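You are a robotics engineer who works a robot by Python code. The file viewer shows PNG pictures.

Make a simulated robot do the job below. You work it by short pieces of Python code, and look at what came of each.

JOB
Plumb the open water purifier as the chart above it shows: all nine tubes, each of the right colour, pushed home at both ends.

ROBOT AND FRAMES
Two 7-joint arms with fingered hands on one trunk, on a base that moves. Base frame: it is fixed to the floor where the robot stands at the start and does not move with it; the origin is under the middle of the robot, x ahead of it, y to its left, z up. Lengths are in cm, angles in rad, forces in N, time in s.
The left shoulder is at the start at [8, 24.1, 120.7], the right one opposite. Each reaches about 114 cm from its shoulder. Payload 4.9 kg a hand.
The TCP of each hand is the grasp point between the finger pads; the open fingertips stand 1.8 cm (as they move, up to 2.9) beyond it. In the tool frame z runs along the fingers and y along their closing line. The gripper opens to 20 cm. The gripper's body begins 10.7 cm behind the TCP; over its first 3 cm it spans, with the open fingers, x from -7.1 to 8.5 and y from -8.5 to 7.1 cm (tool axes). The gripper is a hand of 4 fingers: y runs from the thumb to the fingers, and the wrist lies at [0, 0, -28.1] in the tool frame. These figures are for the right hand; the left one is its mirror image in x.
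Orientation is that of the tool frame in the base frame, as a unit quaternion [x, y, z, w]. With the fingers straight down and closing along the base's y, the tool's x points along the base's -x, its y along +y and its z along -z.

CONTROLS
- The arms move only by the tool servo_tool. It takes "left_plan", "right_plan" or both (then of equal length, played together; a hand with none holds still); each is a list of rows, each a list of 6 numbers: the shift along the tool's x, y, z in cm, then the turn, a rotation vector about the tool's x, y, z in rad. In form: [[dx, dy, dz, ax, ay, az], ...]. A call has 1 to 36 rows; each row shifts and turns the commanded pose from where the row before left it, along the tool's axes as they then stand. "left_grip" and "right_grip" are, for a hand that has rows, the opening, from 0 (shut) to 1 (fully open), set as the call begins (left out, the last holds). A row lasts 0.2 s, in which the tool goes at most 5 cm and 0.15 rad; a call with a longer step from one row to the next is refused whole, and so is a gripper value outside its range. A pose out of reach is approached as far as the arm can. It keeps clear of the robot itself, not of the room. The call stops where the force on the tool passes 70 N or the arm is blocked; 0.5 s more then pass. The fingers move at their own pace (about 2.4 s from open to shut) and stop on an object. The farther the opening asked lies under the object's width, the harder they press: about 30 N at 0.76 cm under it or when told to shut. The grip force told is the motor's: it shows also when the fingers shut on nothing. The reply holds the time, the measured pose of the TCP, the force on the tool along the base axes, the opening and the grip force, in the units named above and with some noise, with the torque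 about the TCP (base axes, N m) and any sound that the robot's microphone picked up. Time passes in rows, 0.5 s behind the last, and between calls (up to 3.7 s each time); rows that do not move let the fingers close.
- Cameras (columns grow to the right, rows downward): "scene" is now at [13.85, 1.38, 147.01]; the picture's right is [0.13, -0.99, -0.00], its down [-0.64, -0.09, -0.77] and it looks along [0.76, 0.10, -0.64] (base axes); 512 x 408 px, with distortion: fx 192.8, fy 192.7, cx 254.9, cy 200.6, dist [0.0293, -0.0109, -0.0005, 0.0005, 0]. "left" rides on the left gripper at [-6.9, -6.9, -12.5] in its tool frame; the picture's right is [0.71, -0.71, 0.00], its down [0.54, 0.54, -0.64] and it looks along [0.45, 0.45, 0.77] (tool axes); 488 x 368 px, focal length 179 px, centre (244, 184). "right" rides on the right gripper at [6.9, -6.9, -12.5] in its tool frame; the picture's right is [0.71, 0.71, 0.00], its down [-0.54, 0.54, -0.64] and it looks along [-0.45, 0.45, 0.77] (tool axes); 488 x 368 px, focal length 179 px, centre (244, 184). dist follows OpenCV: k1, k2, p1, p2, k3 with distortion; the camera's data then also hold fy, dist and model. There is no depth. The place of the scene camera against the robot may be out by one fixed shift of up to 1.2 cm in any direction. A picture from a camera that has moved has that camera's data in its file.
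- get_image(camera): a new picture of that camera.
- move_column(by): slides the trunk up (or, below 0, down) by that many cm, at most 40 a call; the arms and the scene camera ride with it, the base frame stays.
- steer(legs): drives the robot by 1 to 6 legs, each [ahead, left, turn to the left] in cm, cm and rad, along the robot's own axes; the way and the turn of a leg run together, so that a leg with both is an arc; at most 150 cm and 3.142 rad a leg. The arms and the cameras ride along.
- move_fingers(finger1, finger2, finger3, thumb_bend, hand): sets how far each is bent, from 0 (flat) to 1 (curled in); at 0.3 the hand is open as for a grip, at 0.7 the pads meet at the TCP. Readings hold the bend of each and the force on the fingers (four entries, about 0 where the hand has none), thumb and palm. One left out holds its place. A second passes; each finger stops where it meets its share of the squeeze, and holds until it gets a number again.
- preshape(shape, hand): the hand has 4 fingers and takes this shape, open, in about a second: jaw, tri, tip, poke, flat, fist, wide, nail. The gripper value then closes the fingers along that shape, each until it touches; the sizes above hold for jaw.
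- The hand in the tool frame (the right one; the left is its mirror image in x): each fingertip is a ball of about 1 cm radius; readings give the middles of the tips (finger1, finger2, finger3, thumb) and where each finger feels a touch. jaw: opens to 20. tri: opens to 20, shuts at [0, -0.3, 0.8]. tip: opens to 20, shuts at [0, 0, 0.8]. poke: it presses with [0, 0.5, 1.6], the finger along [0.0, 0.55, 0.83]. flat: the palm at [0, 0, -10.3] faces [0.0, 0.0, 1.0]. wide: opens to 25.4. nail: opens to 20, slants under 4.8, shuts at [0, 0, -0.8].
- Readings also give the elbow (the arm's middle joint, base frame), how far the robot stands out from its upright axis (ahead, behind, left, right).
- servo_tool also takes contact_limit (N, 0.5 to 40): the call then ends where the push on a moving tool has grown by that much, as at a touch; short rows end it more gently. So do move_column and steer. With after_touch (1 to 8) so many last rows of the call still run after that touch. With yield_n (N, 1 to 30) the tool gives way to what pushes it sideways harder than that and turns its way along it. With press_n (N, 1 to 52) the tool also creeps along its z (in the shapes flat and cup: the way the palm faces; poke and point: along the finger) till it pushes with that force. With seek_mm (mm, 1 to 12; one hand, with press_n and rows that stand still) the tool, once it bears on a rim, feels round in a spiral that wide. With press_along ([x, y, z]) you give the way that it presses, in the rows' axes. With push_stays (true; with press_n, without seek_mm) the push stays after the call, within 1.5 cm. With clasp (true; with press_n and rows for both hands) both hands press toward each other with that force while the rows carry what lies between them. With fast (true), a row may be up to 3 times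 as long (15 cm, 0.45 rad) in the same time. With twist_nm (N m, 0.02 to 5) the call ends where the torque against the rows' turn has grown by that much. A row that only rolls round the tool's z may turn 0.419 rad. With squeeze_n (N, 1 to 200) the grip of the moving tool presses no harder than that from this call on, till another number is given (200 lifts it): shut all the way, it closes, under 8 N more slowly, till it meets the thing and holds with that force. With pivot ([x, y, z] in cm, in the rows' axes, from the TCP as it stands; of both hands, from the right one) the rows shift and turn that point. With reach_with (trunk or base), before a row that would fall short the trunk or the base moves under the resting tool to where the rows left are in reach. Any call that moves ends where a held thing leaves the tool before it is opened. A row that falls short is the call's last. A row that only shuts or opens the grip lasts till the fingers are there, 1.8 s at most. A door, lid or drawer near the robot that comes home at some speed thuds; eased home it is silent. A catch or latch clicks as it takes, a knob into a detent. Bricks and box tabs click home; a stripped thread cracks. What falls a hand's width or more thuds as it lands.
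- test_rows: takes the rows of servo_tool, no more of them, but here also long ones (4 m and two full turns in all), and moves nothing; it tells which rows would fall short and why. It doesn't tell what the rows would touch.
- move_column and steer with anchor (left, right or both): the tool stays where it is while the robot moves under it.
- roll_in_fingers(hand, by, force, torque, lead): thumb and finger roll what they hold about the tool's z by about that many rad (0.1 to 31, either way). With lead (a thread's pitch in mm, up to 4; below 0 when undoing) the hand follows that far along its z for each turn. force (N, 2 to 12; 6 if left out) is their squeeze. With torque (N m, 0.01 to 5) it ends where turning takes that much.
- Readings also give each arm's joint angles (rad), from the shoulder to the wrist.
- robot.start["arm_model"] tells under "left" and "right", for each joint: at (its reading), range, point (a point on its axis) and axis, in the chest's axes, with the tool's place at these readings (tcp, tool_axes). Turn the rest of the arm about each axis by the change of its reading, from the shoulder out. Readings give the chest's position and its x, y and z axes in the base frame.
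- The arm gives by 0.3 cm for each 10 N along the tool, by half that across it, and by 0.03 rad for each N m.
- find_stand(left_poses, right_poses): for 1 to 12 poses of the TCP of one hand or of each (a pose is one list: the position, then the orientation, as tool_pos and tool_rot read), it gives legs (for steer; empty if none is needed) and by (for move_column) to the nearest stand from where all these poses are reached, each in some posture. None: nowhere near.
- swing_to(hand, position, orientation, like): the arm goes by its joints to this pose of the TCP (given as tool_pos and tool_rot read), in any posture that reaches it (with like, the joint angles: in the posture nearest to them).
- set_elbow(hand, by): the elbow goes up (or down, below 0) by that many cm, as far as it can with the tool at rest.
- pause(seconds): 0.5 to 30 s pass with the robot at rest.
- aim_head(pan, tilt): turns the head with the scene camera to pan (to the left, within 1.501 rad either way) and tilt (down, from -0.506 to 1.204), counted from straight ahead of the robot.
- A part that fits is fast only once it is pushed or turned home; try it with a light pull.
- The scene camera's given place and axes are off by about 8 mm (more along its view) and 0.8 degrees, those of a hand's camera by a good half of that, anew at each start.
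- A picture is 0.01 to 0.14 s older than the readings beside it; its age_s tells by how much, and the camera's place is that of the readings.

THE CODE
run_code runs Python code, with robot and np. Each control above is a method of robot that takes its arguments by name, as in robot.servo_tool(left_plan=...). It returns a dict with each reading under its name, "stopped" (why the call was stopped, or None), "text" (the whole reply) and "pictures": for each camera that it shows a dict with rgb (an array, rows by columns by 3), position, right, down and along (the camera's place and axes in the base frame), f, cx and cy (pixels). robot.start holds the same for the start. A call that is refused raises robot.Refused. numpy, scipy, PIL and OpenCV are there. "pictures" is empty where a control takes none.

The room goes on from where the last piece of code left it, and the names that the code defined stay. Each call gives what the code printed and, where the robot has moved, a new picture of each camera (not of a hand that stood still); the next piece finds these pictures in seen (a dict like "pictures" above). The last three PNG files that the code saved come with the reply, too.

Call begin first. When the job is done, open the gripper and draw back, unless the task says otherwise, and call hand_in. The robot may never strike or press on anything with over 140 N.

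Request:
begin()

```text
The code runs in /workdir/runs/start0.
t: 0.0
left_tool_pos: [71.26, 30.12, 121.81]
left_tool_rot: [0.0, 1.0, 0.001, 0.0]
left_wrist_force: [-0.2, 0.0, 0.1]
left_moment: [-0.01, -0.06, 0.03]
left_grip_width: 19.99
left_finger_force: 0.0
left_shape: jaw
left_bend: [0.3, 0.3, 0.3, 0.3]
left_finger forces: [0.1, 0.0, 0.1, 0.0, 0.1, 0.0]
left_fingertips: [[-10.94, -0.04, 0.75], [-0.01, 11.07, 0.78], [10.91, 0.02, 0.81], [-0.01, -10.97, 0.74]]
left_joint angles: [0.799, 1.784, -1.14, 1.47, 1.758, -2.011, 2.33]
left_elbow: [40.78, 52.31, 131.7]
right_tool_pos: [53.87, -23.63, 132.61]
right_tool_rot: [0.0, 1.0, 0.0, 0.0]
right_wrist_force: [0.9, -0.3, 0.5]
right_moment: [0.0, 0.0, 0.01]
right_grip_width: 19.99
right_finger_force: 0.0
right_shape: jaw
right_bend: [0.3, 0.3, 0.3, 0.3]
right_finger forces: [0.1, 0.0, 0.0, 0.1, 0.1, 0.1]
right_fingertips: [[10.93, 0.0, 0.78], [-0.04, 10.84, 0.76], [-10.88, -0.08, 0.75], [0.02, -10.93, 0.77]]
right_joint angles: [0.955, 1.991, -0.956, 1.787, 2.169, -2.009, -0.466]
right_elbow: [33.71, -54.85, 141.27]
trunk travel left (down, up): [-22.5, 61.5]
robot x, y, heading: [-0.04, -0.07, -0.001]
stands out: [83.2, 30.0, 61.0, 62.7]
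chest position: [0.56, -0.03, 120.74]
chest axes: [[1.0, 0.0, -0.0046], [0.0, 1.0, -0.0001], [0.0046, 0.0001, 1.0]]
head pan, tilt: [0.134, 0.691]
at 0 s; pictures: scene, right, left
```

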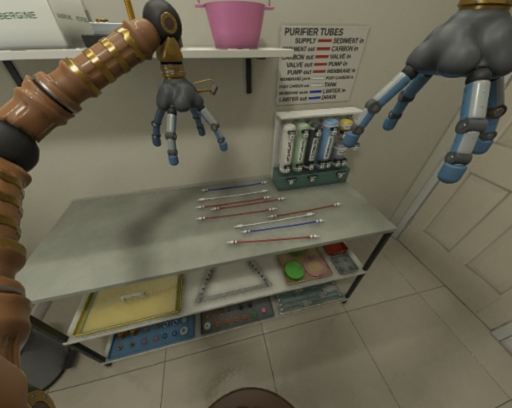

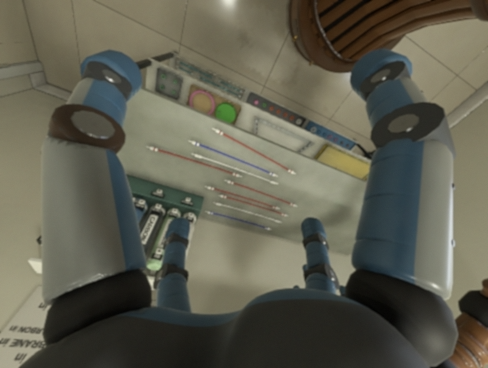

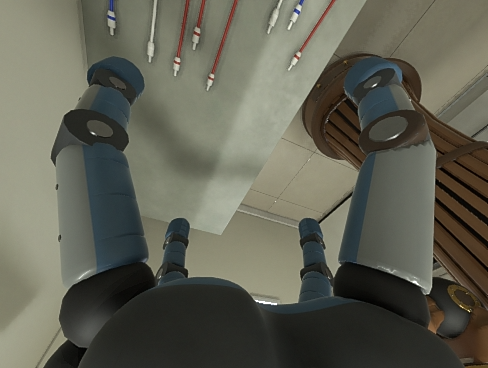

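```python
import json
from PIL import Image
s=robot.start
for k,v in s.items():
    if k not in('pictures','text'): print(k, v)
for c,p in s['pictures'].items():
    print(c,{k:(v if k!='rgb' else v.shape) for k,v in p.items()})
im=Image.fromarray(s['pictures']['scene']['rgb'])
im.crop((180,10,400,260)).resize((1100,1250),Image.LANCZOS).save('a.png')
print([m for m in dir(robot) if not m.startswith('_')])
```

```text
stopped None
t 0.0
left_tool_pos [71.26, 30.12, 121.81]
left_tool_rot [0.0, 1.0, 0.001, 0.0]
left_wrist_force [-0.2, 0.0, 0.1]
left_moment [-0.01, -0.06, 0.03]
left_grip_width 19.99
left_finger_force 0.0
left_shape jaw
left_bend [0.3, 0.3, 0.3, 0.3]
left_finger forces [0.1, 0.0, 0.1, 0.0, 0.1, 0.0]
left_fingertips [[-10.94, -0.04, 0.75], [-0.01, 11.07, 0.78], [10.91, 0.02, 0.81], [-0.01, -10.97, 0.74]]
left_joint angles [0.799, 1.784, -1.14, 1.47, 1.758, -2.011, 2.33]
left_elbow [40.78, 52.31, 131.7]
right_tool_pos [53.87, -23.63, 132.61]
right_tool_rot [0.0, 1.0, 0.0, 0.0]
right_wrist_force [0.9, -0.3, 0.5]
right_moment [0.0, 0.0, 0.01]
right_grip_width 19.99
right_finger_force 0.0
right_shape jaw
right_bend [0.3, 0.3, 0.3, 0.3]
right_finger forces [0.1, 0.0, 0.0, 0.1, 0.1, 0.1]
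right_fingertips [[10.93, 0.0, 0.78], [-0.04, 10.84, 0.76], [-10.88, -0.08, 0.75], [0.02, -10.93, 0.77]]
right_joint angles [0.955, 1.991, -0.956, 1.787, 2.169, -2.009, -0.466]
right_elbow [33.71, -54.85, 141.27]
trunk travel left (down, up) [-22.5, 61.5]
robot x, y, heading [-0.04, -0.07, -0.001]
stands out [83.2, 30.0, 61.0, 62.7]
chest position [0.56, -0.03, 120.74]
chest axes [[1.0, 0.0, -0.0046], [0.0, 1.0, -0.0001], [0.0046, 0.0001, 1.0]]
head pan, tilt [0.134, 0.691]
arm_model {'left': {'at': [0.79919, 1.78408, -1.13935, 1.46957, 1.75685, -2.01132, 2.32984], 'range': [[-1.8675, 1.8675], [-1.15192, 2.16421], [-2.56563, 2.56563], [0.03491, 2.56563], [-2.86234, 2.86234], [-2.00713, 2.00713], [-3.00197, 3.00197]], 'point': [[7.39, 24.09, 11.08], [7.44, 24.09, 0.05], [16.57, 33.48, 2.93], [40.3, 52.53, 11.36], [51.49, 47.48, 17.77], [69.83, 30.01, 29.87], [69.88, 30.01, 22.87]], 'axis': [[-0.0046, -0.0001, 1.0], [0.7168, -0.6972, 0.0033], [-0.6805, -0.7006, -0.2149], [0.438, -0.1537, -0.8858], [-0.6533, 0.6225, -0.431], [-0.688, -0.7257, -0.0054], [-0.0075, -0.0004, 1.0]], 'slides': [False, False, False, False, False, False, False], 'tcp': [70.04, 30.02, 1.8], 'tool_axes': [[-1.0, -0.0004, -0.0075], [-0.0004, 1.0, 0.0004], [0.0075, 0.0004, -1.0]]}, 'right': {'at': [0.95522, 1.99212, -0.95627, 1.78704, 2.16875, -2.0094, -0.46583], 'range': [[-1.8675, 1.8675], [-1.15192, 2.16421], [-2.56563, 2.56563], [0.03491, 2.56563], [-2.86234, 2.86234], [-2.00713, 2.00713], [-3.00197, 3.00197]], 'point': [[7.39, -24.1, 11.08], [7.44, -24.1, 0.05], [14.48, -34.1, 5.57], [33.11, -54.67, 20.64], [41.03, -46.41, 28.42], [52.35, -23.71, 40.44], [52.42, -23.71, 33.44]], 'axis': [[0.0046, 0.0001, -1.0], [-0.8164, -0.5774, -0.0038], [0.525, -0.7451, 0.4114], [-0.6672, -0.0601, 0.7425], [0.4035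, 0.8086, 0.4281], [0.8931, -0.4498, 0.0079], [0.0088, -0.0002, -1.0]], 'slides': [False, False, False, False, False, False, False], 'tcp': [52.6, -23.72, 12.37], 'tool_axes': [[-1.0, 0.0007, -0.0088], [0.0007, 1.0, -0.0002], [0.0088, -0.0002, -1.0]]}}
scene {'position': array([ 13.85,   1.38, 147.01]), 'right': array([ 1.339e-01, -9.910e-01, -6.000e-04]), 'down': array([-0.6356, -0.0854, -0.7673]), 'along': array([ 0.7603,  0.1031, -0.6413]), 'f': 192.8, 'cx': 254.9, 'cy': 200.6, 'fy': 192.7, 'dist': array([ 0.0293, -0.0109, -0.0005,  0.0005,  0.    ]), 'model': 'radial', 'age_s': 0.038, 'rgb': (408, 512, 3)}
right {'position': array([ 46.79, -30.71, 145.11]), 'right': array([-0.7062,  0.708 , -0.0008]), 'down': array([0.5423, 0.5416, 0.6423]), 'along': array([ 0.4552,  0.4533, -0.7664]), 'f': 179.4, 'cx': 244.0, 'cy': 184.0, 'age_s': 0.037, 'rgb': (368, 488, 3)}
left {'position': array([ 78.02,  22.99, 134.27]), 'right': array([-0.7054, -0.7088, -0.    ]), 'down': array([-0.5423,  0.5398,  0.6438]), 'along': array([-0.4563,  0.4542, -0.7652]), 'f': 179.4, 'cx': 244.0, 'cy': 184.0, 'age_s': 0.051, 'rgb': (368, 488, 3)}
['Refused', 'start']
at 0 s; pictures: a.png
```

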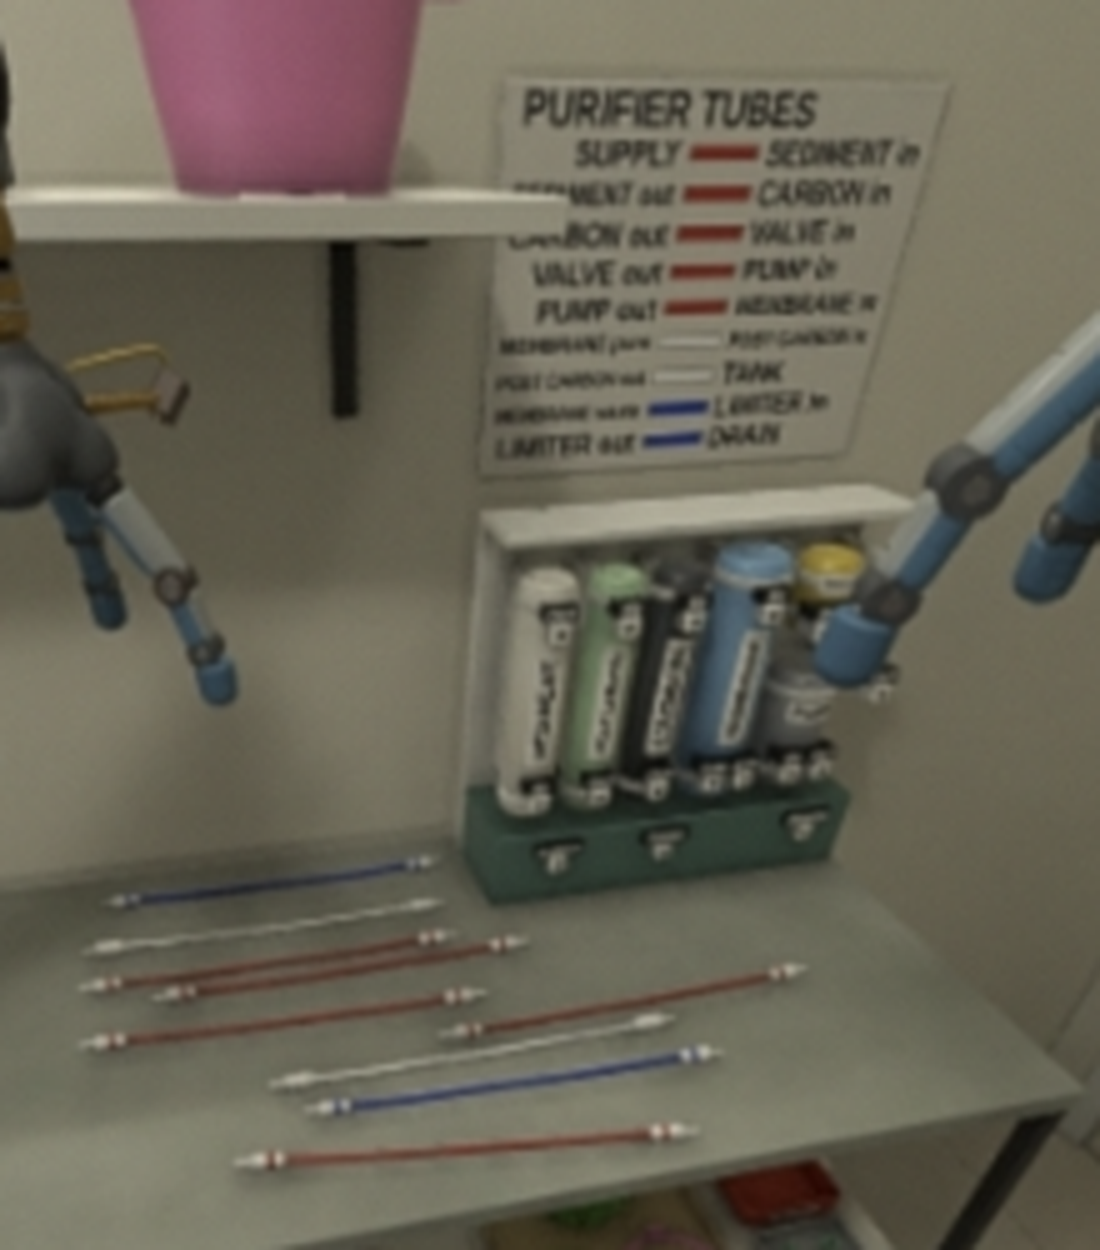

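```python
import cv2, pickle
from scipy.spatial.transform import Rotation as Rot
from PIL import ImageDraw
np.set_printoptions(precision=2,suppress=True,linewidth=160)
def camR(p): return np.array([p['right'],p['down'],p['along']],float)
def Kof(p): return np.array([[p['f'],0,p['cx']],[0,p.get('fy',p['f']),p['cy']],[0,0,1.]])
def distof(p): return np.array(p.get('dist',np.zeros(5)),float)
def ray(p,u,v):
    n=cv2.undistortPoints(np.array([[[u,v]]],float),Kof(p),distof(p))[0,0]
    d=camR(p).T@np.array([n[0],n[1],1.]); return np.array(p['position'],float), d/np.linalg.norm(d)
def proj(p,X):
    X=np.atleast_2d(np.array(X,float)); Xc=(X-p['position'])@camR(p).T
    uv,_=cv2.projectPoints(Xc,np.zeros(3),np.zeros(3),Kof(p),distof(p)); return uv[:,0,:].squeeze()
def tri(obs):
    A=np.zeros((3,3));b=np.zeros(3)
    for p,u,v in obs:
        o,d=ray(p,u,v); M=np.eye(3)-np.outer(d,d); A+=M;b+=M@o
    X=np.linalg.solve(A,b)
    return X,[np.round(proj(p,X)-[u,v],1) for p,u,v in obs]
def onplane(p,u,v,ax,val):
    o,d=ray(p,u,v); return o+d*(val-o[ax])/d[ax]
def crop(p,box,sc,name,grid=20,marks=None):
    im=Image.fromarray(p['rgb'] if isinstance(p,dict) else p).crop(box).resize((int((box[2]-box[0])*sc),int((box[3]-box[1])*sc)),Image.BICUBIC)
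    d=ImageDraw.Draw(im)
    if grid:
        for u in range((box[0]//grid+1)*grid,box[2],grid):
            x=(u+.5-box[0])*sc; d.line([x,0,x,8],fill=(255,255,0)); d.text((x+2,8),str(u),fill=(255,255,0))
        for v in range((box[1]//grid+1)*grid,box[3],grid):
            y=(v+.5-box[1])*sc; d.line([0,y,8,y],fill=(255,255,0)); d.text((10,y-5),str(v),fill=(255,255,0))
    if marks is not None:
        for m in np.atleast_2d(marks):
            x=(m[0]+.5-box[0])*sc;y=(m[1]+.5-box[1])*sc
            d.line([x-5,y,x+5,y],fill=(0,255,0));d.line([x,y-5,x,y+5],fill=(0,255,0))
    if name: im.save(name)
    return im
P0=s['pictures']
crop(P0['right'],(130,100,330,290),5,'a.png')
crop(P0['left'],(90,0,350,110),4,'b.png')
crop(P0['scene'],(180,160,400,260),5,'c.png')
```

```text
at 0 s; pictures: a.png, b.png, c.png
```

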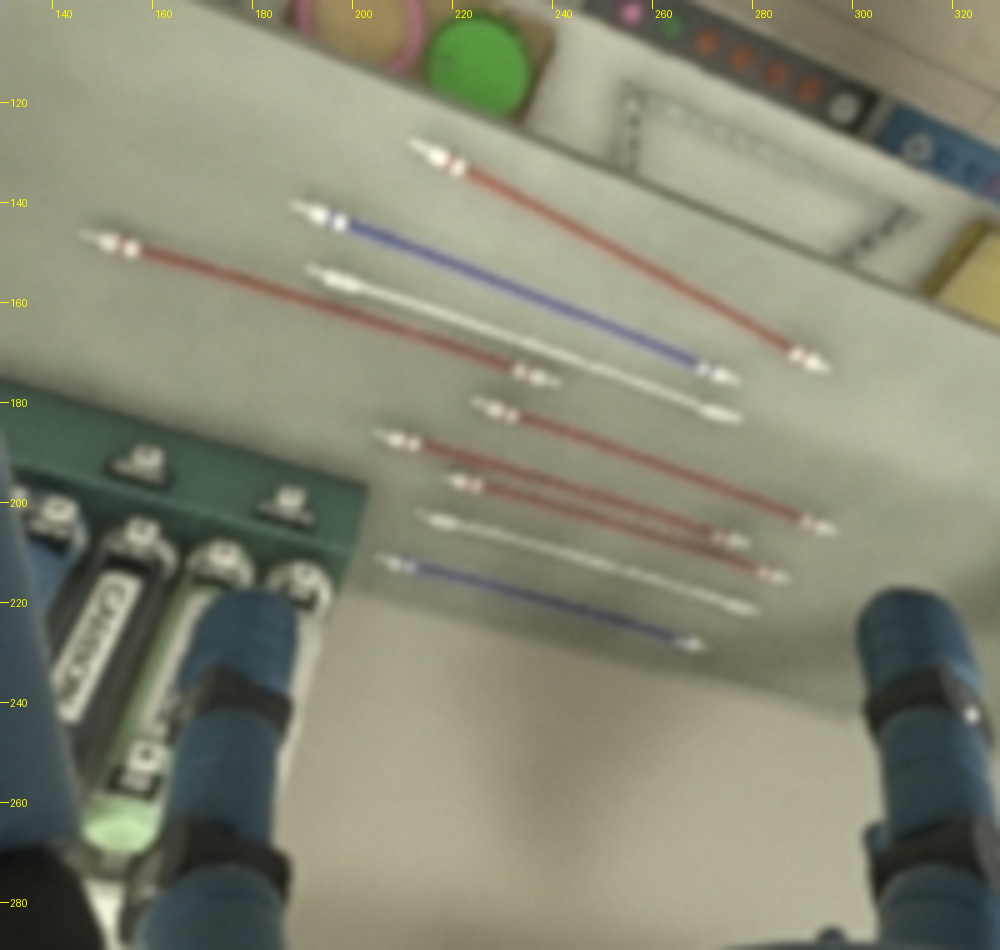

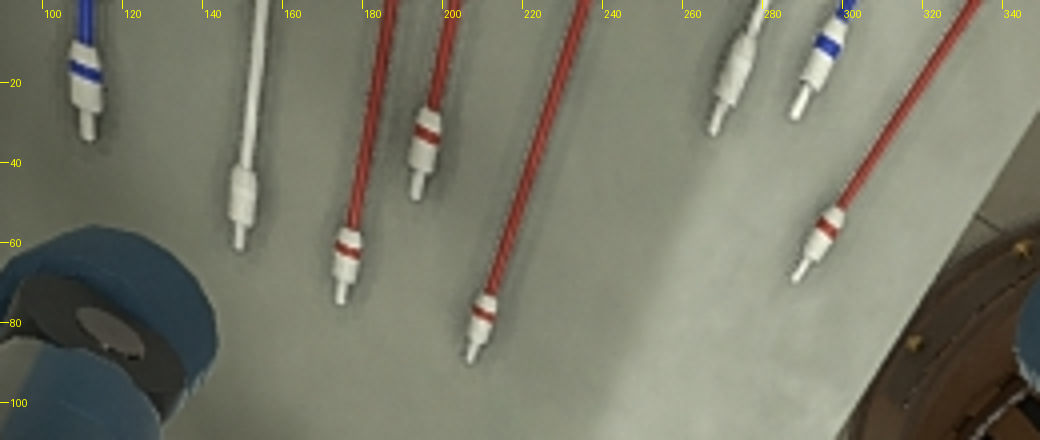

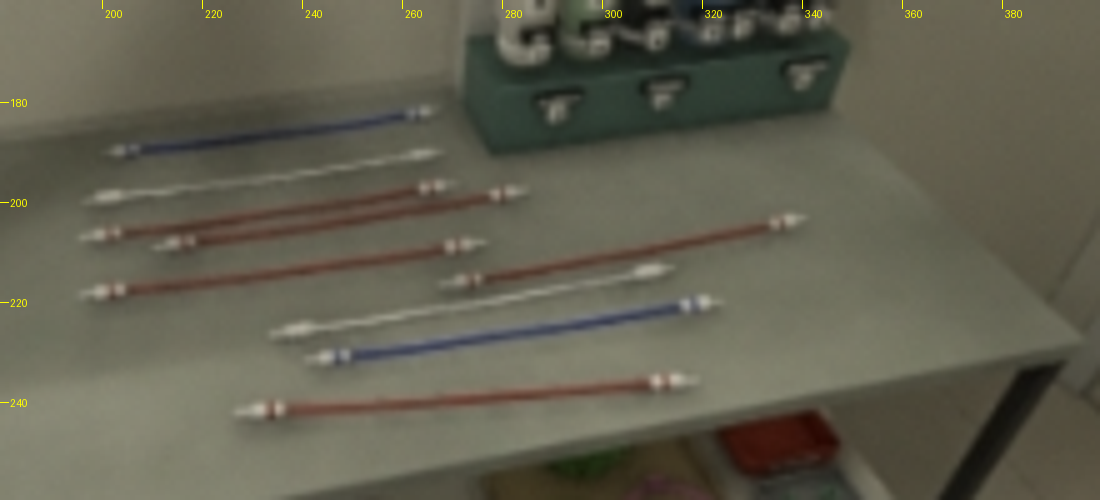

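```python
S,R,L=P0['scene'],P0['right'],P0['left']
pts={'red_near_L':[(S,226,242),(R,295.5,173),(L,288,69.5)],
'blue_near_L':[(S,240,231),(R,277.5,176),(L,288,29)],
'white_near_L':[(S,233,226.5),(R,278,183),(L,267.5,33)],
'red2_L':[(S,195,218.5),(R,297,205.5),(L,206.5,90)],
'red3_L':[(S,209.5,209),(R,280,208),(L,193,49)],
'red4_L':[(S,195,207),(R,288,215),(L,174.5,75)],
'white_far_L':[(S,196,199.5),(R,281.5,221.5),(L,149,61.5)],
'blue_far_L':[(S,201,190),(R,271,228.5),(L,111.5,34.5)],
'red_near_R':[(S,319,235.5),(R,211.5,128)],
'blue_near_R':[(S,324,220),(R,187.5,140.5)],
'white_near_R':[(S,314.5,213),(R,190.5,153)],
'red1_R':[(S,341,203),(R,145.5,146.5)],
'red1_L':[(S,267,216),(R,241.5,176)],
'red2_R':[(S,277,208),(R,223.5,179.5)],
'red3_R':[(S,285,197.5),(R,204,186)],
'red4_R':[(S,271,196.5),(R,218,195)],
'white_far_R':[(S,267.5,190),(R,212.5,202)],
'blue_far_R':[(S,267,181.5),(R,204.5,211.5)],
'box_corner':[(S,277.5,190),(R,203.5,196.5)],
'port1':[(S,291,182),(R,188,199)],
'port2':[(S,312,179),(R,159,191)],
}
for k,o in pts.items(): print(k,*tri(o))
for uv in [(395,228),(72,200),(25,300)]: print(onplane(S,*uv,2,80))
```

```text
red_near_L [64.69 20.42 79.23] [array([1.3, 0.1]), array([0.3, 0.2]), array([-1.2,  1.6])]
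blue_near_L [71.35 15.63 79.67] [array([ 1. , -0.1]), array([0.3, 0.1]), array([-1.1,  1.4])]
white_near_L [74.05 19.47 79.17] [array([1.1, 0. ]), array([0.2, 0.2]), array([-1.1,  1.9])]
red2_L [76.75 39.33 78.93] [array([0.9, 0.3]), array([0.2, 0.3]), array([-0.6,  0.9])]
red3_L [84.6  34.48 78.81] [array([0.9, 0.3]), array([-0.1,  0.3]), array([-0.4,  2.1])]
red4_L [85.01 42.55 78.74] [array([0.8, 0.5]), array([0.1, 0.4]), array([-0.5,  1.1])]
white_far_L [91.19 44.51 78.7 ] [array([0.5, 0.3]), array([-0.1,  0.3]), array([-0.1,  1.2])]
blue_far_L [99.92 45.28 78.8 ] [array([-0.4,  0.2]), array([-0.2,  0.4]), array([ 0.8, -0.3])]
red_near_R [ 75.57 -19.94  77.47] [array([-0.3, -0.4]), array([-0. , -0.5])]
blue_near_R [ 86.73 -23.66  77.08] [array([-0.5, -0.6]), array([-0., -1.])]
white_near_R [ 90.65 -19.42  77.52] [array([-0.2, -0.4]), array([ 0. , -0.5])]
red1_R [101.27 -34.62  77.33] [array([-0.5, -0.7]), array([-0.1, -1.1])]
red1_L [83.97  4.65 78.25] [array([0.1, 0.2]), array([0. , 0.3])]
red2_R [91.59  0.05 77.77] [array([-0.1, -0.3]), array([ 0. , -0.3])]
red3_R [101.64  -4.04  77.49] [array([-0.2, -0.4]), array([ 0. , -0.5])]
red4_R [100.34   4.03  78.63] [array([-0.3, -0.7]), array([ 0.1, -0.8])]
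white_far_R [108.34   6.5   76.75] [array([-0.1, -0.2]), array([ 0. , -0.2])]
blue_far_R [116.79   7.62  77.37] [array([-0.2, -0.4]), array([ 0.1, -0.5])]
box_corner [108.08   0.41  77.36] [array([0., 0.]), array([0. , 0.1])]
port1 [108.96  -6.83  83.45] [array([-0.1, -0.3]), array([ 0. , -0.4])]
port2 [114.33 -19.23  83.12] [array([-0.2, -0.4]), array([ 0. , -0.5])]
[ 82.41 -53.99  80.  ]
[ 80.67 109.31  80.  ]
[32.08 80.88 80.  ]
at 0 s; pictures: none, as the robot has not moved
```

```python
r=robot.aim_head(pan=-0.7,tilt=0.7); a=robot.get_image(camera='scene'); print(a.keys()); A1=a['pictures']['scene']
r=robot.aim_head(pan=0.7,tilt=0.2); A2=robot.get_image(camera='scene')['pictures']['scene']
r=robot.aim_head(pan=-0.2,tilt=1.2); A3=robot.get_image(camera='scene')['pictures']['scene']
for n,p in zip('abc',(A1,A2,A3)): crop(p,(0,0,512,408),2,n+'.png',grid=50)
r=robot.aim_head(pan=0.0,tilt=0.6); print(r['text'])
```

```text
dict_keys(['stopped', 'text', 'taken', 'pictures'])
t: 6.6
left_tool_pos: [71.24, 30.12, 121.83]
left_tool_rot: [0.0, 1.0, 0.001, -0.001]
left_wrist_force: [0.1, 0.2, -0.4]
left_moment: [-0.01, -0.02, -0.04]
left_grip_width: 19.99
left_finger_force: 0.1
left_shape: jaw
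left_bend: [0.3, 0.3, 0.3, 0.3]
left_finger forces: [0.0, 0.1, 0.0, 0.0, 0.1, 0.0]
left_fingertips: [[-10.94, -0.04, 0.75], [-0.01, 11.07, 0.78], [10.91, 0.02, 0.81], [-0.01, -10.97, 0.74]]
left_joint angles: [0.799, 1.784, -1.14, 1.47, 1.758, -2.012, 2.33]
left_elbow: [40.78, 52.31, 131.7]
right_tool_pos: [53.88, -23.62, 132.6]
right_tool_rot: [0.0, 1.0, 0.0, -0.001]
right_wrist_force: [-0.1, -0.1, -0.4]
right_moment: [-0.01, 0.02, -0.01]
right_grip_width: 19.99
right_finger_force: 0.1
right_shape: jaw
right_bend: [0.3, 0.3, 0.3, 0.3]
right_finger forces: [0.1, 0.0, 0.1, 0.0, 0.1, 0.1]
right_fingertips: [[10.93, 0.0, 0.78], [-0.04, 10.84, 0.76], [-10.88, -0.08, 0.75], [0.02, -10.93, 0.77]]
right_joint angles: [0.955, 1.991, -0.956, 1.785, 2.169, -2.011, -0.466]
right_elbow: [33.76, -54.81, 141.27]
trunk travel left (down, up): [-22.5, 61.5]
robot x, y, heading: [-0.04, -0.07, -0.001]
stands out: [83.2, 30.0, 61.0, 62.6]
chest position: [0.56, -0.03, 120.74]
chest axes: [[1.0, 0.0, -0.0046], [0.0, 1.0, -0.0001], [0.0046, 0.0001, 1.0]]
head pan, tilt: [0.0, 0.6]
at 7 s; pictures: scene, a.png, b.png, c.png
```

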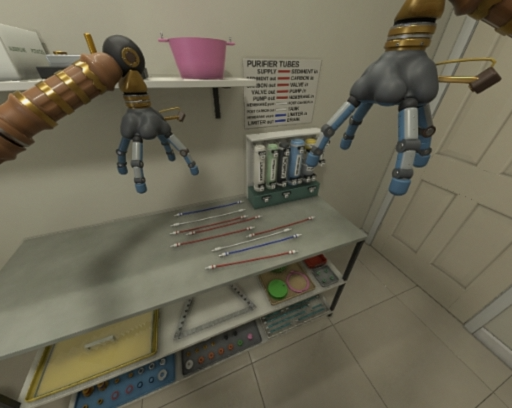

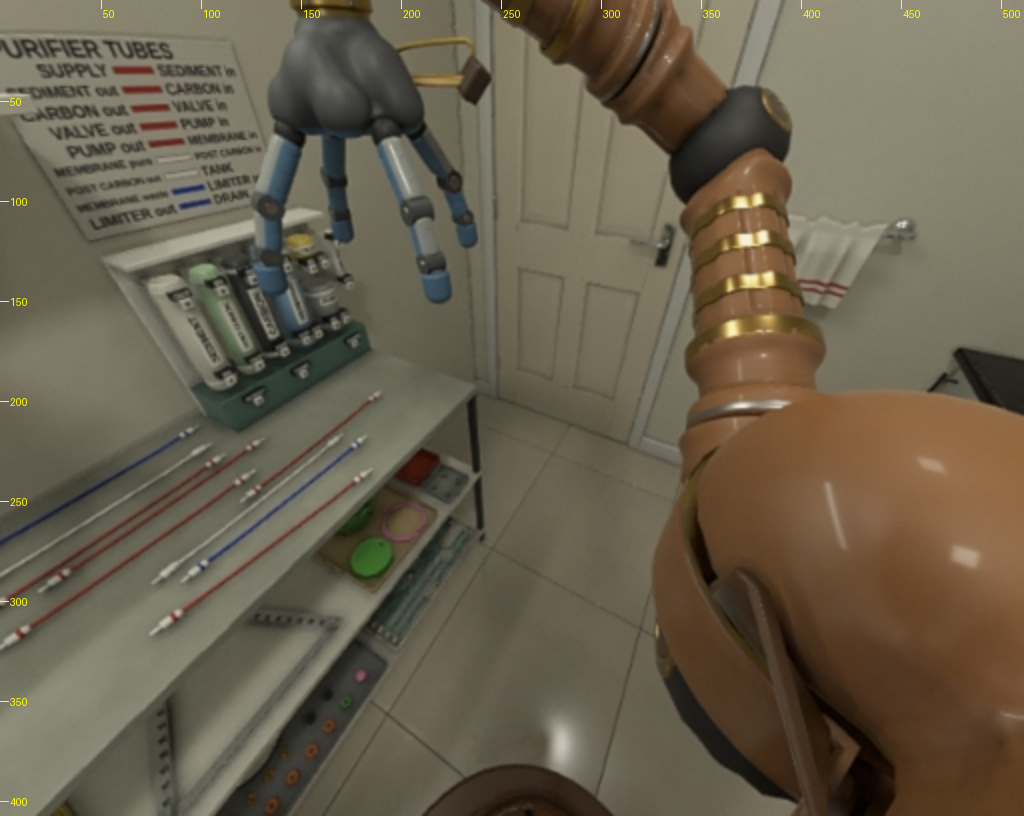

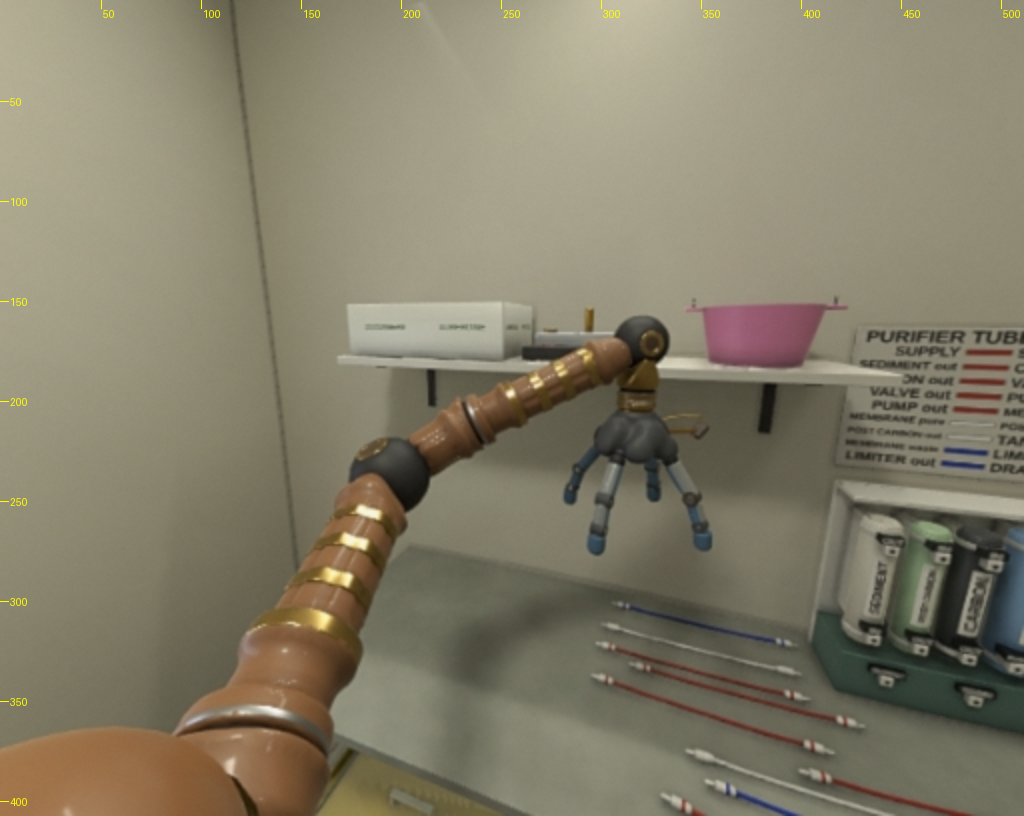

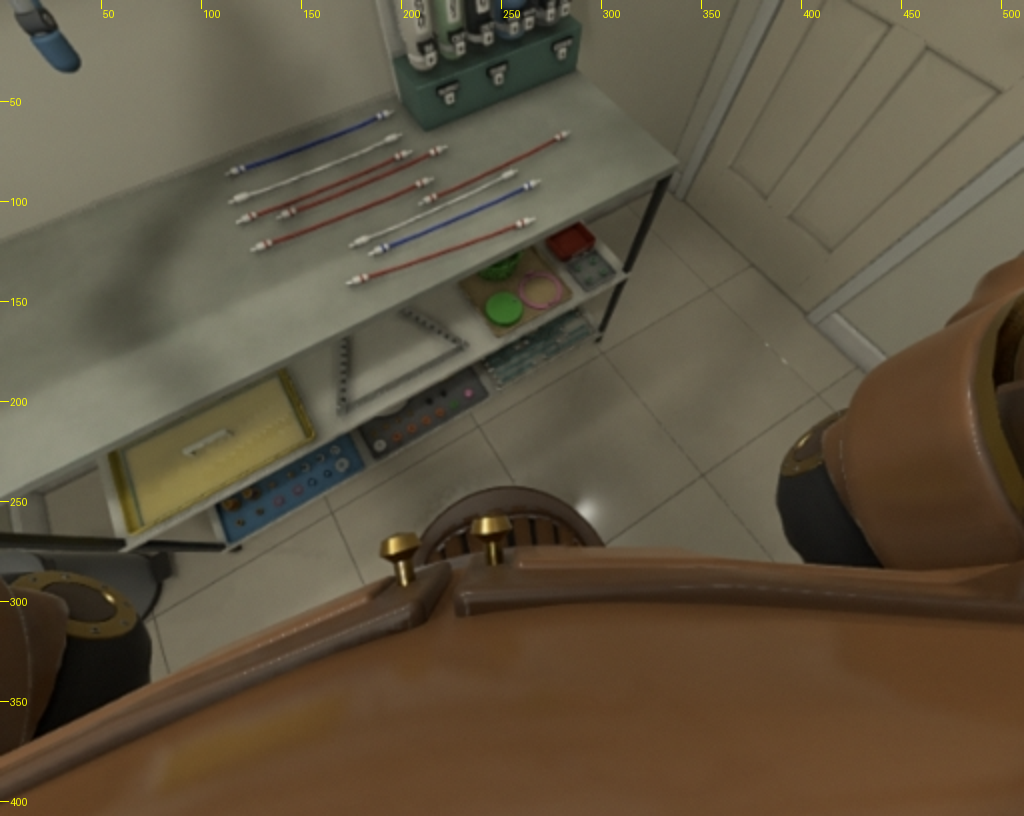

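```python
th=np.radians(20.4)
def mkW(th): return np.array([[np.cos(th),-np.sin(th),0],[np.sin(th),np.cos(th),0],[0,0,1]])
RW=mkW(th)
def W(X): return np.array(X)@RW
def B(X): return np.array(X)@RW.T
print('right wall floor', W(onplane(A3,339,100,2,0)), W(onplane(A3,403,160,2,0)),W(onplane(A3,435,185,2,0)))
print('table legs', W(onplane(A3,299,171,2,0)), W(onplane(A3,118,274,2,0)))
print('table front', W(onplane(A3,339,81,2,78)), W(onplane(A3,0,249,2,78)),W(onplane(A3,200,153,2,78)))
print('table back', W(onplane(A3,288,35,2,78)), W(onplane(A3,0,121,2,78)))
print('base front', W(onplane(A3,255,243,2,10)))
def onW(p,u,v,ax,val):
    o,d=ray(p,u,v); o=W(o);d=W(d); return o+d*(val-o[ax])/d[ax]
print('shelf front right', onW(A2,451,188,0,95), 'back', onW(A2,420,192,0,117))
print('purifier top', onW(S,277,113,0,115),onW(S,355,107,0,115))
print('chart', onW(S,281,25,0,117),onW(S,370,26,0,117),onW(S,276,105,0,117))
for k,o in pts.items(): print(k,W(tri(o)[0]))
```

```text
right wall floor [ 101.07 -158.8     0.  ] [  20.08 -159.78    0.  ] [  -9.91 -163.49    0.  ]
table legs [ 58.18 -79.1    0.  ] [58.88 74.31  0.  ]
table front [ 59.63 -82.11  78.  ] [59.03 60.96 78.  ] [58.39 -9.98 78.  ]
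table back [ 99.35 -81.32  78.  ] [116.32  54.    78.  ]
base front [ 25.66 -15.32  10.  ]
shelf front right [ 95.   -35.72 143.27] back [117.   -36.21 138.6 ]
purifier top [115.   -38.18 117.25] [115.   -83.41 117.3 ]
chart [117.   -37.88 150.68] [117.   -79.67 150.45] [117.   -38.02 120.58]
red_near_L [67.75 -3.41 79.23]
blue_near_L [ 72.33 -10.22  79.67]
white_near_L [76.19 -7.56 79.17]
red2_L [85.65 10.11 78.93]
red3_L [91.31  2.82 78.81]
red4_L [94.51 10.25 78.74]
white_far_L [100.99   9.93  78.7 ]
blue_far_L [109.44   7.61  78.8 ]
red_near_R [ 63.88 -45.04  77.47]
blue_near_R [ 73.04 -52.41  77.08]
white_near_R [ 78.2  -49.8   77.52]
red1_R [ 82.85 -67.75  77.33]
red1_L [ 80.32 -24.91  78.25]
red2_R [ 85.86 -31.88  77.77]
red3_R [ 93.85 -39.22  77.49]
red4_R [ 95.45 -31.2   78.63]
white_far_R [103.81 -31.67  76.75]
blue_far_R [112.12 -33.57  77.37]
box_corner [101.44 -37.29  77.36]
port1 [ 99.74 -44.38  83.45]
port2 [100.46 -57.88  83.12]
at 7 s; pictures: none, as the robot has not moved
```

```python
st=dict(r)
def upd(r):
    global st
    if 'left_tool_pos' in r: st=r
    if r.get('stopped'): print('STOPPED:',r['stopped'])
    for k in r:
        if 'sound' in k or 'heard' in k: print(k,r[k])
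    return r
def pose(h):  # in W frame
    return W(st[h+'_tool_pos']), RW.T@Rot.from_quat(st[h+'_tool_rot']).as_matrix()
def rows_between(p0,R0,p1,R1,step=4.0,ang=0.12,n=None):
    rv=Rot.from_matrix(R0.T@R1).as_rotvec()
    if n is None: n=max(1,int(np.ceil(max(np.linalg.norm(p1-p0)/step,np.linalg.norm(rv)/ang))))
    rows=[];R=R0.copy()
    for i in range(n):
        rows.append([float(x) for x in list(R.T@(p1-p0)/n)+list(rv/n)])
        R=R@Rot.from_rotvec(rv/n).as_matrix()
    return rows
def go(h,p1=None,R1=None,step=4.0,ang=0.12,grip=None,d=None,**kw):
    p0,R0=pose(h)
    if d is not None: p1=p0+np.array(d,float)
    if p1 is None: p1=p0
    if R1 is None: R1=R0
    p1=np.array(p1,float)
    rows=rows_between(p0,R0,p1,R1,step,ang)
    for i in range(0,len(rows),36):
        a={h+'_plan':rows[i:i+36]}; a.update(kw)
        if grip is not None: a[h+'_grip']=grip
        r=upd(robot.servo_tool(**a))
        if r['stopped']: break
    p,R=pose(h); e=np.linalg.norm(p-p1); ea=np.linalg.norm(Rot.from_matrix(R.T@R1).as_rotvec())
    if e>0.4 or ea>0.03: print('go: off by',p-p1,round(ea,3))
    return r
def test(h,p1,R1):
    p0,R0=pose(h)
    return robot.test_rows(**{h+'_plan':rows_between(p0,R0,np.array(p1,float),R1,20,0.3)})['text']
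def show(h=None):
    for hh in ([h] if h else ['left','right']):
        p,R=pose(hh); print(hh,'p',p,'x',R[:,0],'y',R[:,1],'z',R[:,2],'F',W(st[hh+'_wrist_force']),'w',st[hh+'_grip_width'],'ff',st[hh+'_finger_force'],'\n   q',np.array(st[hh+'_joint angles']),'elbow',W(st[hh+'_elbow']))
    b=st['robot x, y, heading']; print('t',st['t'],'base',W([b[0],b[1],0])[:2],round(b[2]-th,3),'chest z',st['chest position'][2])
def pic(c):
    p=robot.get_image(camera=c)['pictures'][c]
    return toW(p)
def toW(p):
    q=dict(p)
    for k in('position','right','down','along'): q[k]=W(p[k])
    return q
p,R=pose('left')
go('left',W([52,28,128]),R)
show()
r=upd(robot.steer(legs=[[0,0,float(th)]])); show()
r=upd(robot.steer(legs=[[10,-55,0]])); show(); print(r['text'])
```

```text
left p [ 58.47   8.25 127.84] x [-0.94  0.35 -0.  ] y [0.35 0.94 0.  ] z [ 0.  0. -1.] F [-0.32  0.01  0.5 ] w 19.99 ff 0.0 
   q [ 1.13  1.99 -1.01  1.92  2.18 -1.89  2.58] elbow [ 47.16  45.34 140.97]
right p [ 42.22 -40.9  132.62] x [-0.94  0.35  0.  ] y [ 0.35  0.94 -0.  ] z [-0.  0. -1.] F [ 0.73 -0.06  0.1 ] w 19.99 ff 0.0 
   q [ 0.95  1.99 -0.96  1.78  2.17 -2.01 -0.47] elbow [ 12.93 -62.99 141.17]
t 8.2 base [-0.07 -0.05] -0.357 chest z 120.71
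left p [ 51.96  28.   127.8 ] x [-1. -0.  0.] y [-0.  1.  0.] z [-0.  0. -1.] F [0.41 0.81 0.2 ] w 19.99 ff 0.1 
   q [ 1.13  1.99 -1.01  1.92  2.18 -1.89  2.58] elbow [ 28.21  58.74 141.14]
right p [ 53.93 -23.7  132.57] x [-1.  0.  0.] y [0. 1. 0.] z [-0.  0. -1.] F [-0.33 -0.31  1.1 ] w 19.99 ff 0.0 
   q [ 0.95  1.99 -0.96  1.78  2.17 -2.01 -0.47] elbow [ 34.13 -54.65 141.12]
t 9.8 base [ 0.2  -0.12] 0.002 chest z 120.7
left p [ 62.01 -26.91 127.84] x [-1. -0.  0.] y [-0.  1. -0.] z [-0. -0. -1.] F [0.3  0.53 0.2 ] w 19.99 ff 0.0 
   q [ 1.13  1.99 -1.01  1.92  2.18 -1.89  2.58] elbow [ 37.83   3.47 140.78]
right p [ 63.94 -78.6  132.61] x [-1. -0.  0.] y [-0.  1. -0.] z [-0. -0. -1.] F [-0.46  0.49 -0.1 ] w 19.99 ff 0.1 
   q [ 0.95  1.99 -0.96  1.78  2.17 -2.01 -0.47] elbow [  44.08 -109.63  141.2 ]
t 13.2 base [  9.9  -55.36] 0.004 chest z 120.79
t: 13.2
left_tool_pos: [67.5, -3.61, 127.84]
left_tool_rot: [-0.179, 0.984, -0.001, -0.002]
left_wrist_force: [0.1, 0.6, 0.2]
left_moment: [0.0, 0.02, 0.01]
left_grip_width: 19.99
left_finger_force: 0.0
left_shape: jaw
left_bend: [0.3, 0.3, 0.3, 0.3]
left_finger forces: [0.0, 0.1, 0.0, 0.0, 0.0, 0.0]
left_fingertips: [[-10.94, -0.04, 0.75], [-0.01, 11.07, 0.78], [10.91, 0.02, 0.81], [-0.01, -10.97, 0.74]]
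left_joint angles: [1.133, 1.99, -1.014, 1.922, 2.183, -1.89, 2.583]
left_elbow: [34.25, 16.44, 140.78]
right_tool_pos: [87.33, -51.38, 132.61]
right_tool_rot: [-0.178, 0.984, -0.001, 0.0]
right_wrist_force: [-0.6, 0.3, -0.1]
right_moment: [-0.01, -0.05, -0.01]
right_grip_width: 19.99
right_finger_force: 0.1
right_shape: jaw
right_bend: [0.3, 0.3, 0.3, 0.3]
right_finger forces: [0.1, 0.1, 0.1, 0.1, 0.0, 0.0]
right_fingertips: [[10.93, 0.0, 0.78], [-0.04, 10.84, 0.76], [-10.88, -0.08, 0.75], [0.02, -10.93, 0.77]]
right_joint angles: [0.953, 1.991, -0.958, 1.785, 2.168, -2.009, -0.466]
right_elbow: [79.53, -87.39, 141.2]
trunk travel left (down, up): [-22.6, 61.4]
robot x, y, heading: [28.58, -48.44, 0.36]
stands out: [65.8, 30.0, 67.1, 62.5]
chest position: [29.02, -47.86, 120.79]
chest axes: [[0.9363, 0.3512, -0.0037], [-0.3512, 0.9363, -0.0011], [0.0031, 0.0023, 1.0]]
head pan, tilt: [0.0, 0.6]
at 13 s; pictures: scene, right, left
```

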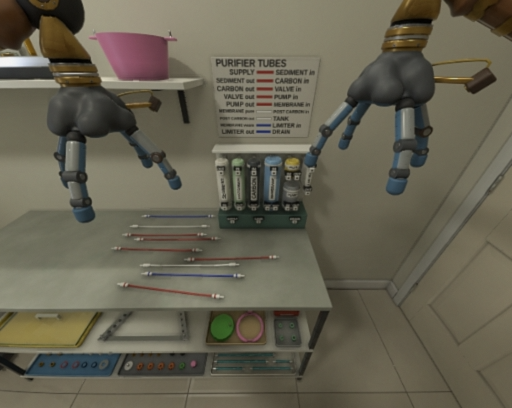

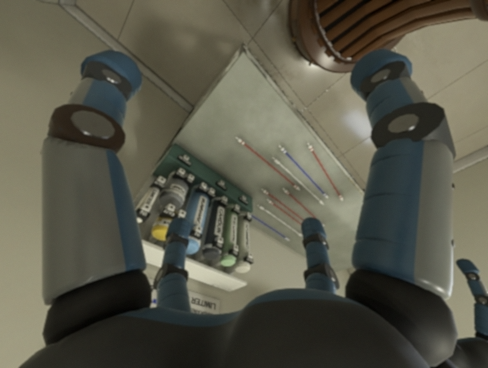

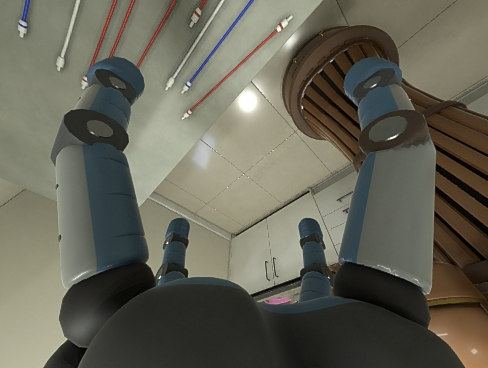

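```python
ims=[]
def snapR(lbl):
    p=pic('scene'); ims.append(crop(p,(280,0,512,232),1.5,None,grid=0)); ImageDraw.Draw(ims[-1]).text((5,5),lbl,fill=(255,255,0))
def sheet(ims,name,cols=4):
    w=max(i.size[0] for i in ims);h=max(i.size[1] for i in ims)
    rows=(len(ims)+cols-1)//cols
    o=Image.new('RGB',(w*cols,h*rows))
    for i,m in enumerate(ims): o.paste(m,((i%cols)*w,(i//cols)*h))
    o.save(name)
for b in (0,0.15,0.5,0.65,0.85,1.0):
    upd(robot.move_fingers(finger1=b,hand='right')); upd(robot.pause(seconds=1.0))
    print(b,st['right_bend'],st['right_fingertips']); snapR('f1 %g'%b)
for sh in ('tip','nail','tri'):
    upd(robot.preshape(shape=sh,hand='right')); print(sh,st['right_bend'],st['right_fingertips'],st['right_grip_width']); snapR(sh)
    upd(robot.servo_tool(right_plan=[[0]*6]*8,right_grip=0.08)); print(sh,st['right_bend'],st['right_fingertips'],st['right_grip_width']); snapR(sh+' .08')
sheet(ims,'a.png')
```

```text
0 [0.0, 0.3, 0.3, 0.3] [[14.04, 0.09, -1.01], [-0.04, 10.84, 0.76], [-10.88, -0.08, 0.75], [0.02, -10.93, 0.77]]
0.15 [0.15, 0.3, 0.3, 0.3] [[13.34, 0.01, -0.47], [-0.04, 10.84, 0.76], [-10.88, -0.08, 0.75], [0.02, -10.93, 0.77]]
0.5 [0.5, 0.3, 0.3, 0.31] [[5.97, 0.03, 0.85], [-0.04, 10.84, 0.76], [-10.88, -0.08, 0.75], [0.02, -10.93, 0.77]]
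0.65 [0.65, 0.3, 0.3, 0.32] [[2.3, -0.05, 0.85], [-0.04, 10.84, 0.76], [-10.88, -0.08, 0.75], [0.02, -10.93, 0.77]]
0.85 [0.85, 0.3, 0.3, 0.32] [[-1.7, -0.01, -2.18], [-0.04, 10.84, 0.76], [-10.88, -0.08, 0.75], [0.02, -10.93, 0.77]]
1.0 [1.0, 0.3, 0.3, 0.32] [[-2.69, -0.05, -5.77], [-0.04, 10.84, 0.76], [-10.88, -0.08, 0.75], [0.02, -10.93, 0.77]]
tip [0.13, 0.3, 0.0, 0.31] [[13.36, 0.05, -0.41], [-0.04, 10.84, 0.76], [-14.44, -0.03, -1.13], [-0.01, -11.06, 0.85]] 19.7
tip [0.0, 0.67, 0.0, 0.67] [[14.56, 0.02, -1.27], [0.06, 1.76, 0.79], [-14.59, -0.02, -1.21], [0.05, -1.69, 0.8]] 1.59
nail [0.0, 0.31, 0.0, 0.32] [[14.56, 0.02, -1.27], [0.02, 10.71, 0.84], [-14.59, -0.02, -1.21], [0.01, -10.9, 0.86]] 19.04
nail [0.0, 0.72, 0.0, 0.62] [[14.56, 0.02, -1.27], [0.02, 1.79, -0.84], [-14.59, -0.02, -1.21], [0.05, -1.63, -0.78]] 1.5
tri [0.29, 0.31, 0.29, 0.32] [[11.03, 0.02, 0.82], [-0.05, 10.84, 0.85], [-11.07, -0.02, 0.8], [0.02, -10.79, 0.92]] 19.33
tri [0.67, 0.67, 0.67, 0.67] [[1.82, -0.05, 0.77], [-0.02, 1.7, 0.76], [-1.69, -0.02, 0.76], [0.04, -1.84, 0.77]] 1.6
at 44 s; pictures: scene, right, a.png
```

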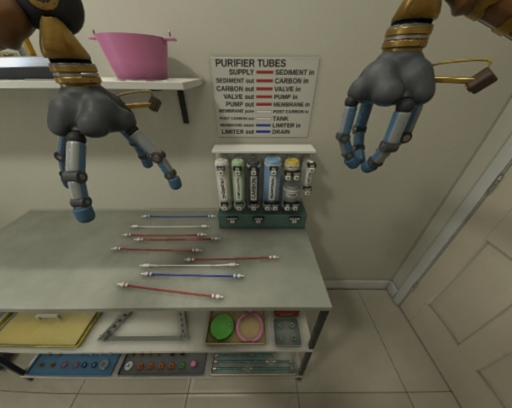

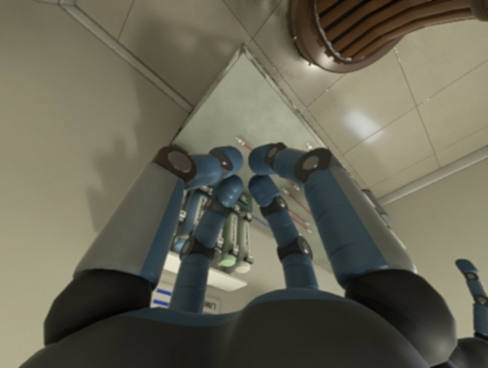

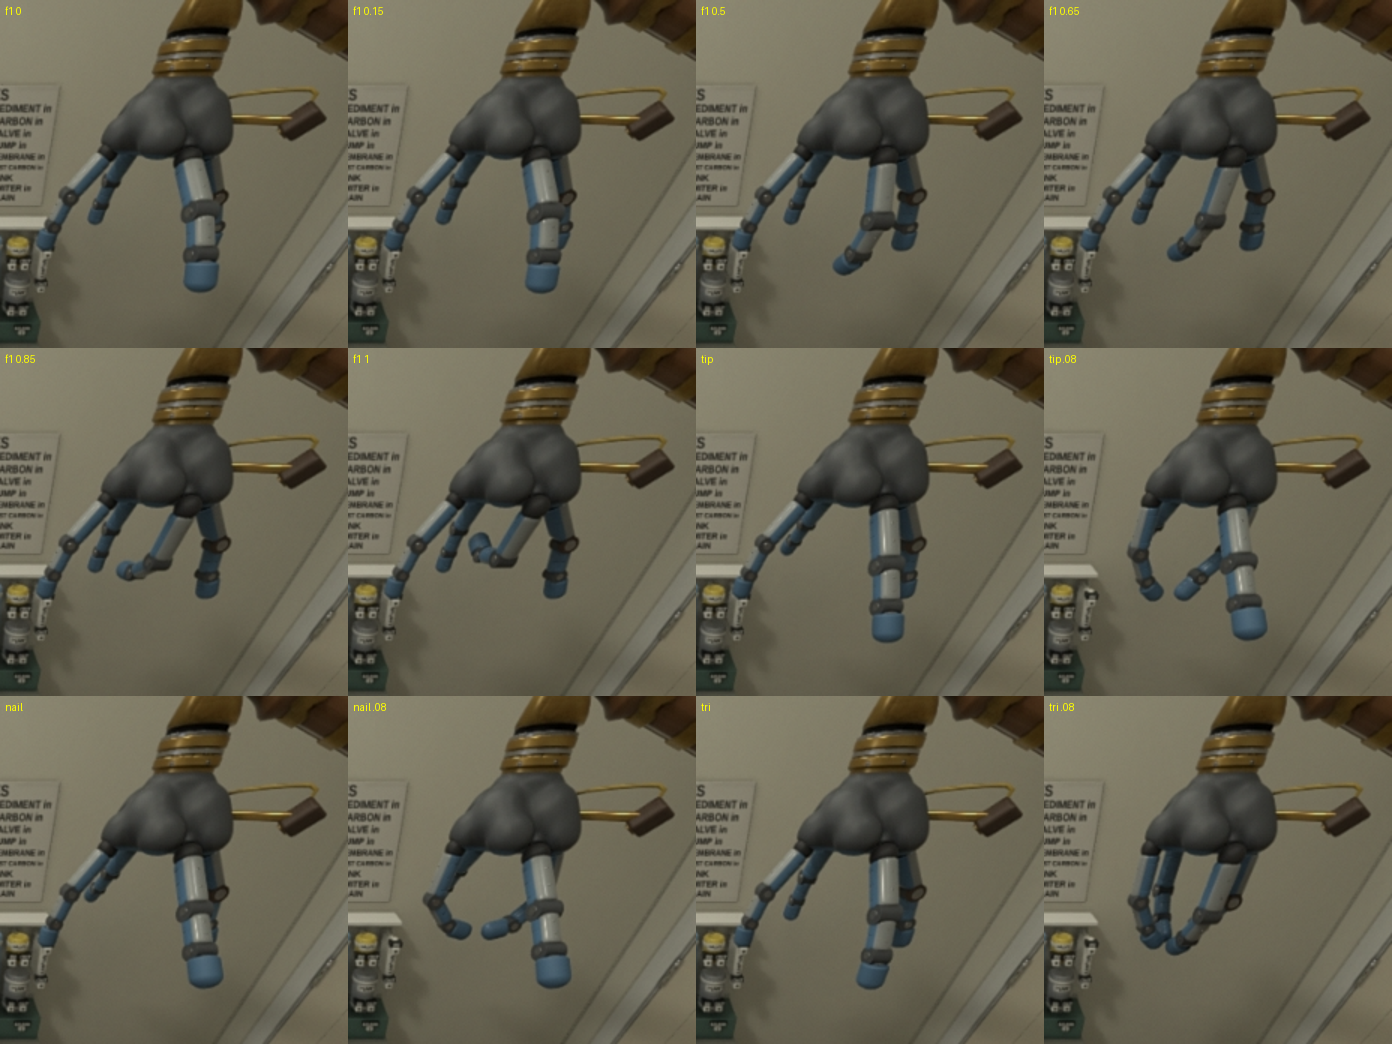

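```python
def unit(v): v=np.array(v,float); return v/np.linalg.norm(v)
CAMP={'left':np.array([-6.9,-6.9,-12.5]),'right':np.array([6.9,-6.9,-12.5])}
def Rzc(h,z,c):
    # tool z along z, camera side (radial) toward c
    z=unit(z); c=np.array(c,float); c=unit(c-z*(c@z)); t=np.cross(z,c)
    ct=unit([CAMP[h][0],CAMP[h][1],0]); tt=np.cross([0,0,1],ct)
    return np.array([c,t,z]).T@np.array([ct,tt,[0,0,1]])
def look(h,C,D,side):
    # camera at C looking along D; side = direction (about) in which the camera sits from the hand's axis
    D=unit(D); s_=np.array(side,float); s_=unit(s_-D*(s_@D)); a=np.radians(40)
    z=D*np.cos(a)+s_*np.sin(a); R=Rzc(h,z,s_)
    return np.array(C)-R@CAMP[h],R
AM=robot.start['arm_model']
def chest():
    return W(st['chest position']), RW.T@np.array(st['chest axes']).T
def fk(h,q,ch=None):
    m=AM[h]; c,Rc=ch if ch else chest(); Rt=np.eye(3); t=np.zeros(3); P=[]
    for i in range(7):
        pt=np.array(m['point'][i]); P.append(Rt@pt+t)
        Ri=Rot.from_rotvec(unit(m['axis'][i])*(q[i]-m['at'][i])).as_matrix()
        t=t+Rt@(pt-Ri@pt); Rt=Rt@Ri
    return c+Rc@(Rt@np.array(m['tcp'])+t), Rc@Rt@np.array(m['tool_axes']).T, [c+Rc@x for x in P]
for h in('left','right'):
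    a=fk(h,st[h+'_joint angles']); print(a[0],pose(h)[0],np.abs(a[1]-pose(h)[1]).max(),a[2][3])
go('right',[55,-98,128])
p1,R1=look('left',[64,-58,102],[1,0,0],[0,0,-1]); print(p1,R1); print(test('left',p1,R1))
p1,R1=look('left',[64,-58,102],[1,0,0],[0,-1,-0.5]); print(p1,R1); print(test('left',p1,R1))
```

```text
[ 61.49 -27.01 128.1 ] [ 61.91 -27.05 127.81] 0.0058222065752011705 [ 38.14   3.71 141.01]
[ 63.32 -78.7  132.9 ] [ 63.78 -78.76 132.65] 0.0037555702688842132 [  44.04 -109.7   141.27]
[ 79.85 -58.   101.44] [[ 0.45  0.45  0.77]
 [ 0.71 -0.71  0.  ]
 [ 0.54  0.54 -0.64]]
every row is in reach
left fingertips at the last pose, as now bent (base frame): [[93.4, -35.3, 95.0], [102.7, -31.8, 107.0], [97.3, -17.3, 107.0], [87.9, -20.7, 95.0]]
[ 79.85 -58.5  101.75] [[ 0.45  0.45  0.77]
 [ 0.8   0.17 -0.57]
 [-0.39  0.87 -0.29]]
every row is in reach
left fingertips at the last pose, as now bent (base frame): [[94.0, -37.2, 105.9], [99.7, -23.7, 111.2], [97.3, -17.2, 97.3], [91.6, -30.6, 92.0]]
at 46 s; pictures: scene, right
```

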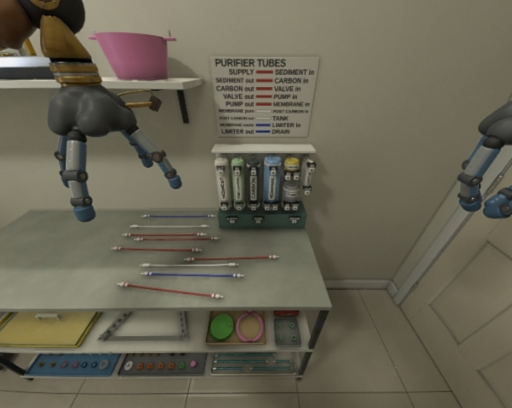

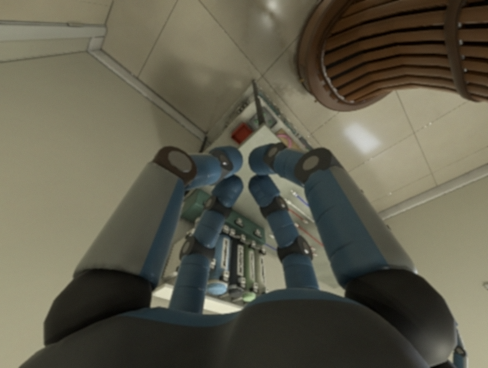

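```python
p1,R1=look('left',[64,-58,102],[1,0,0],[0,0,-1])
go('left',p1,R1); show('left')
V1=pic('left')
Image.fromarray(V1['rgb'][::-1,::-1]).resize((488*3,368*3),Image.BICUBIC).save('a.png')
```

```text
left p [ 79.82 -57.76 101.65] x [0.46 0.7  0.55] y [ 0.45 -0.71  0.54] z [ 0.77  0.   -0.64] F [ 0.1   0.28 -0.3 ] w 19.99 ff 0.1 
   q [ 0.38  1.88 -1.8   2.16  0.85 -1.45  1.15] elbow [ 59.33 -18.38 133.58]
t 50.8 base [  9.9  -55.37] 0.004 chest z 120.67
at 51 s; pictures: scene, left, a.png
```

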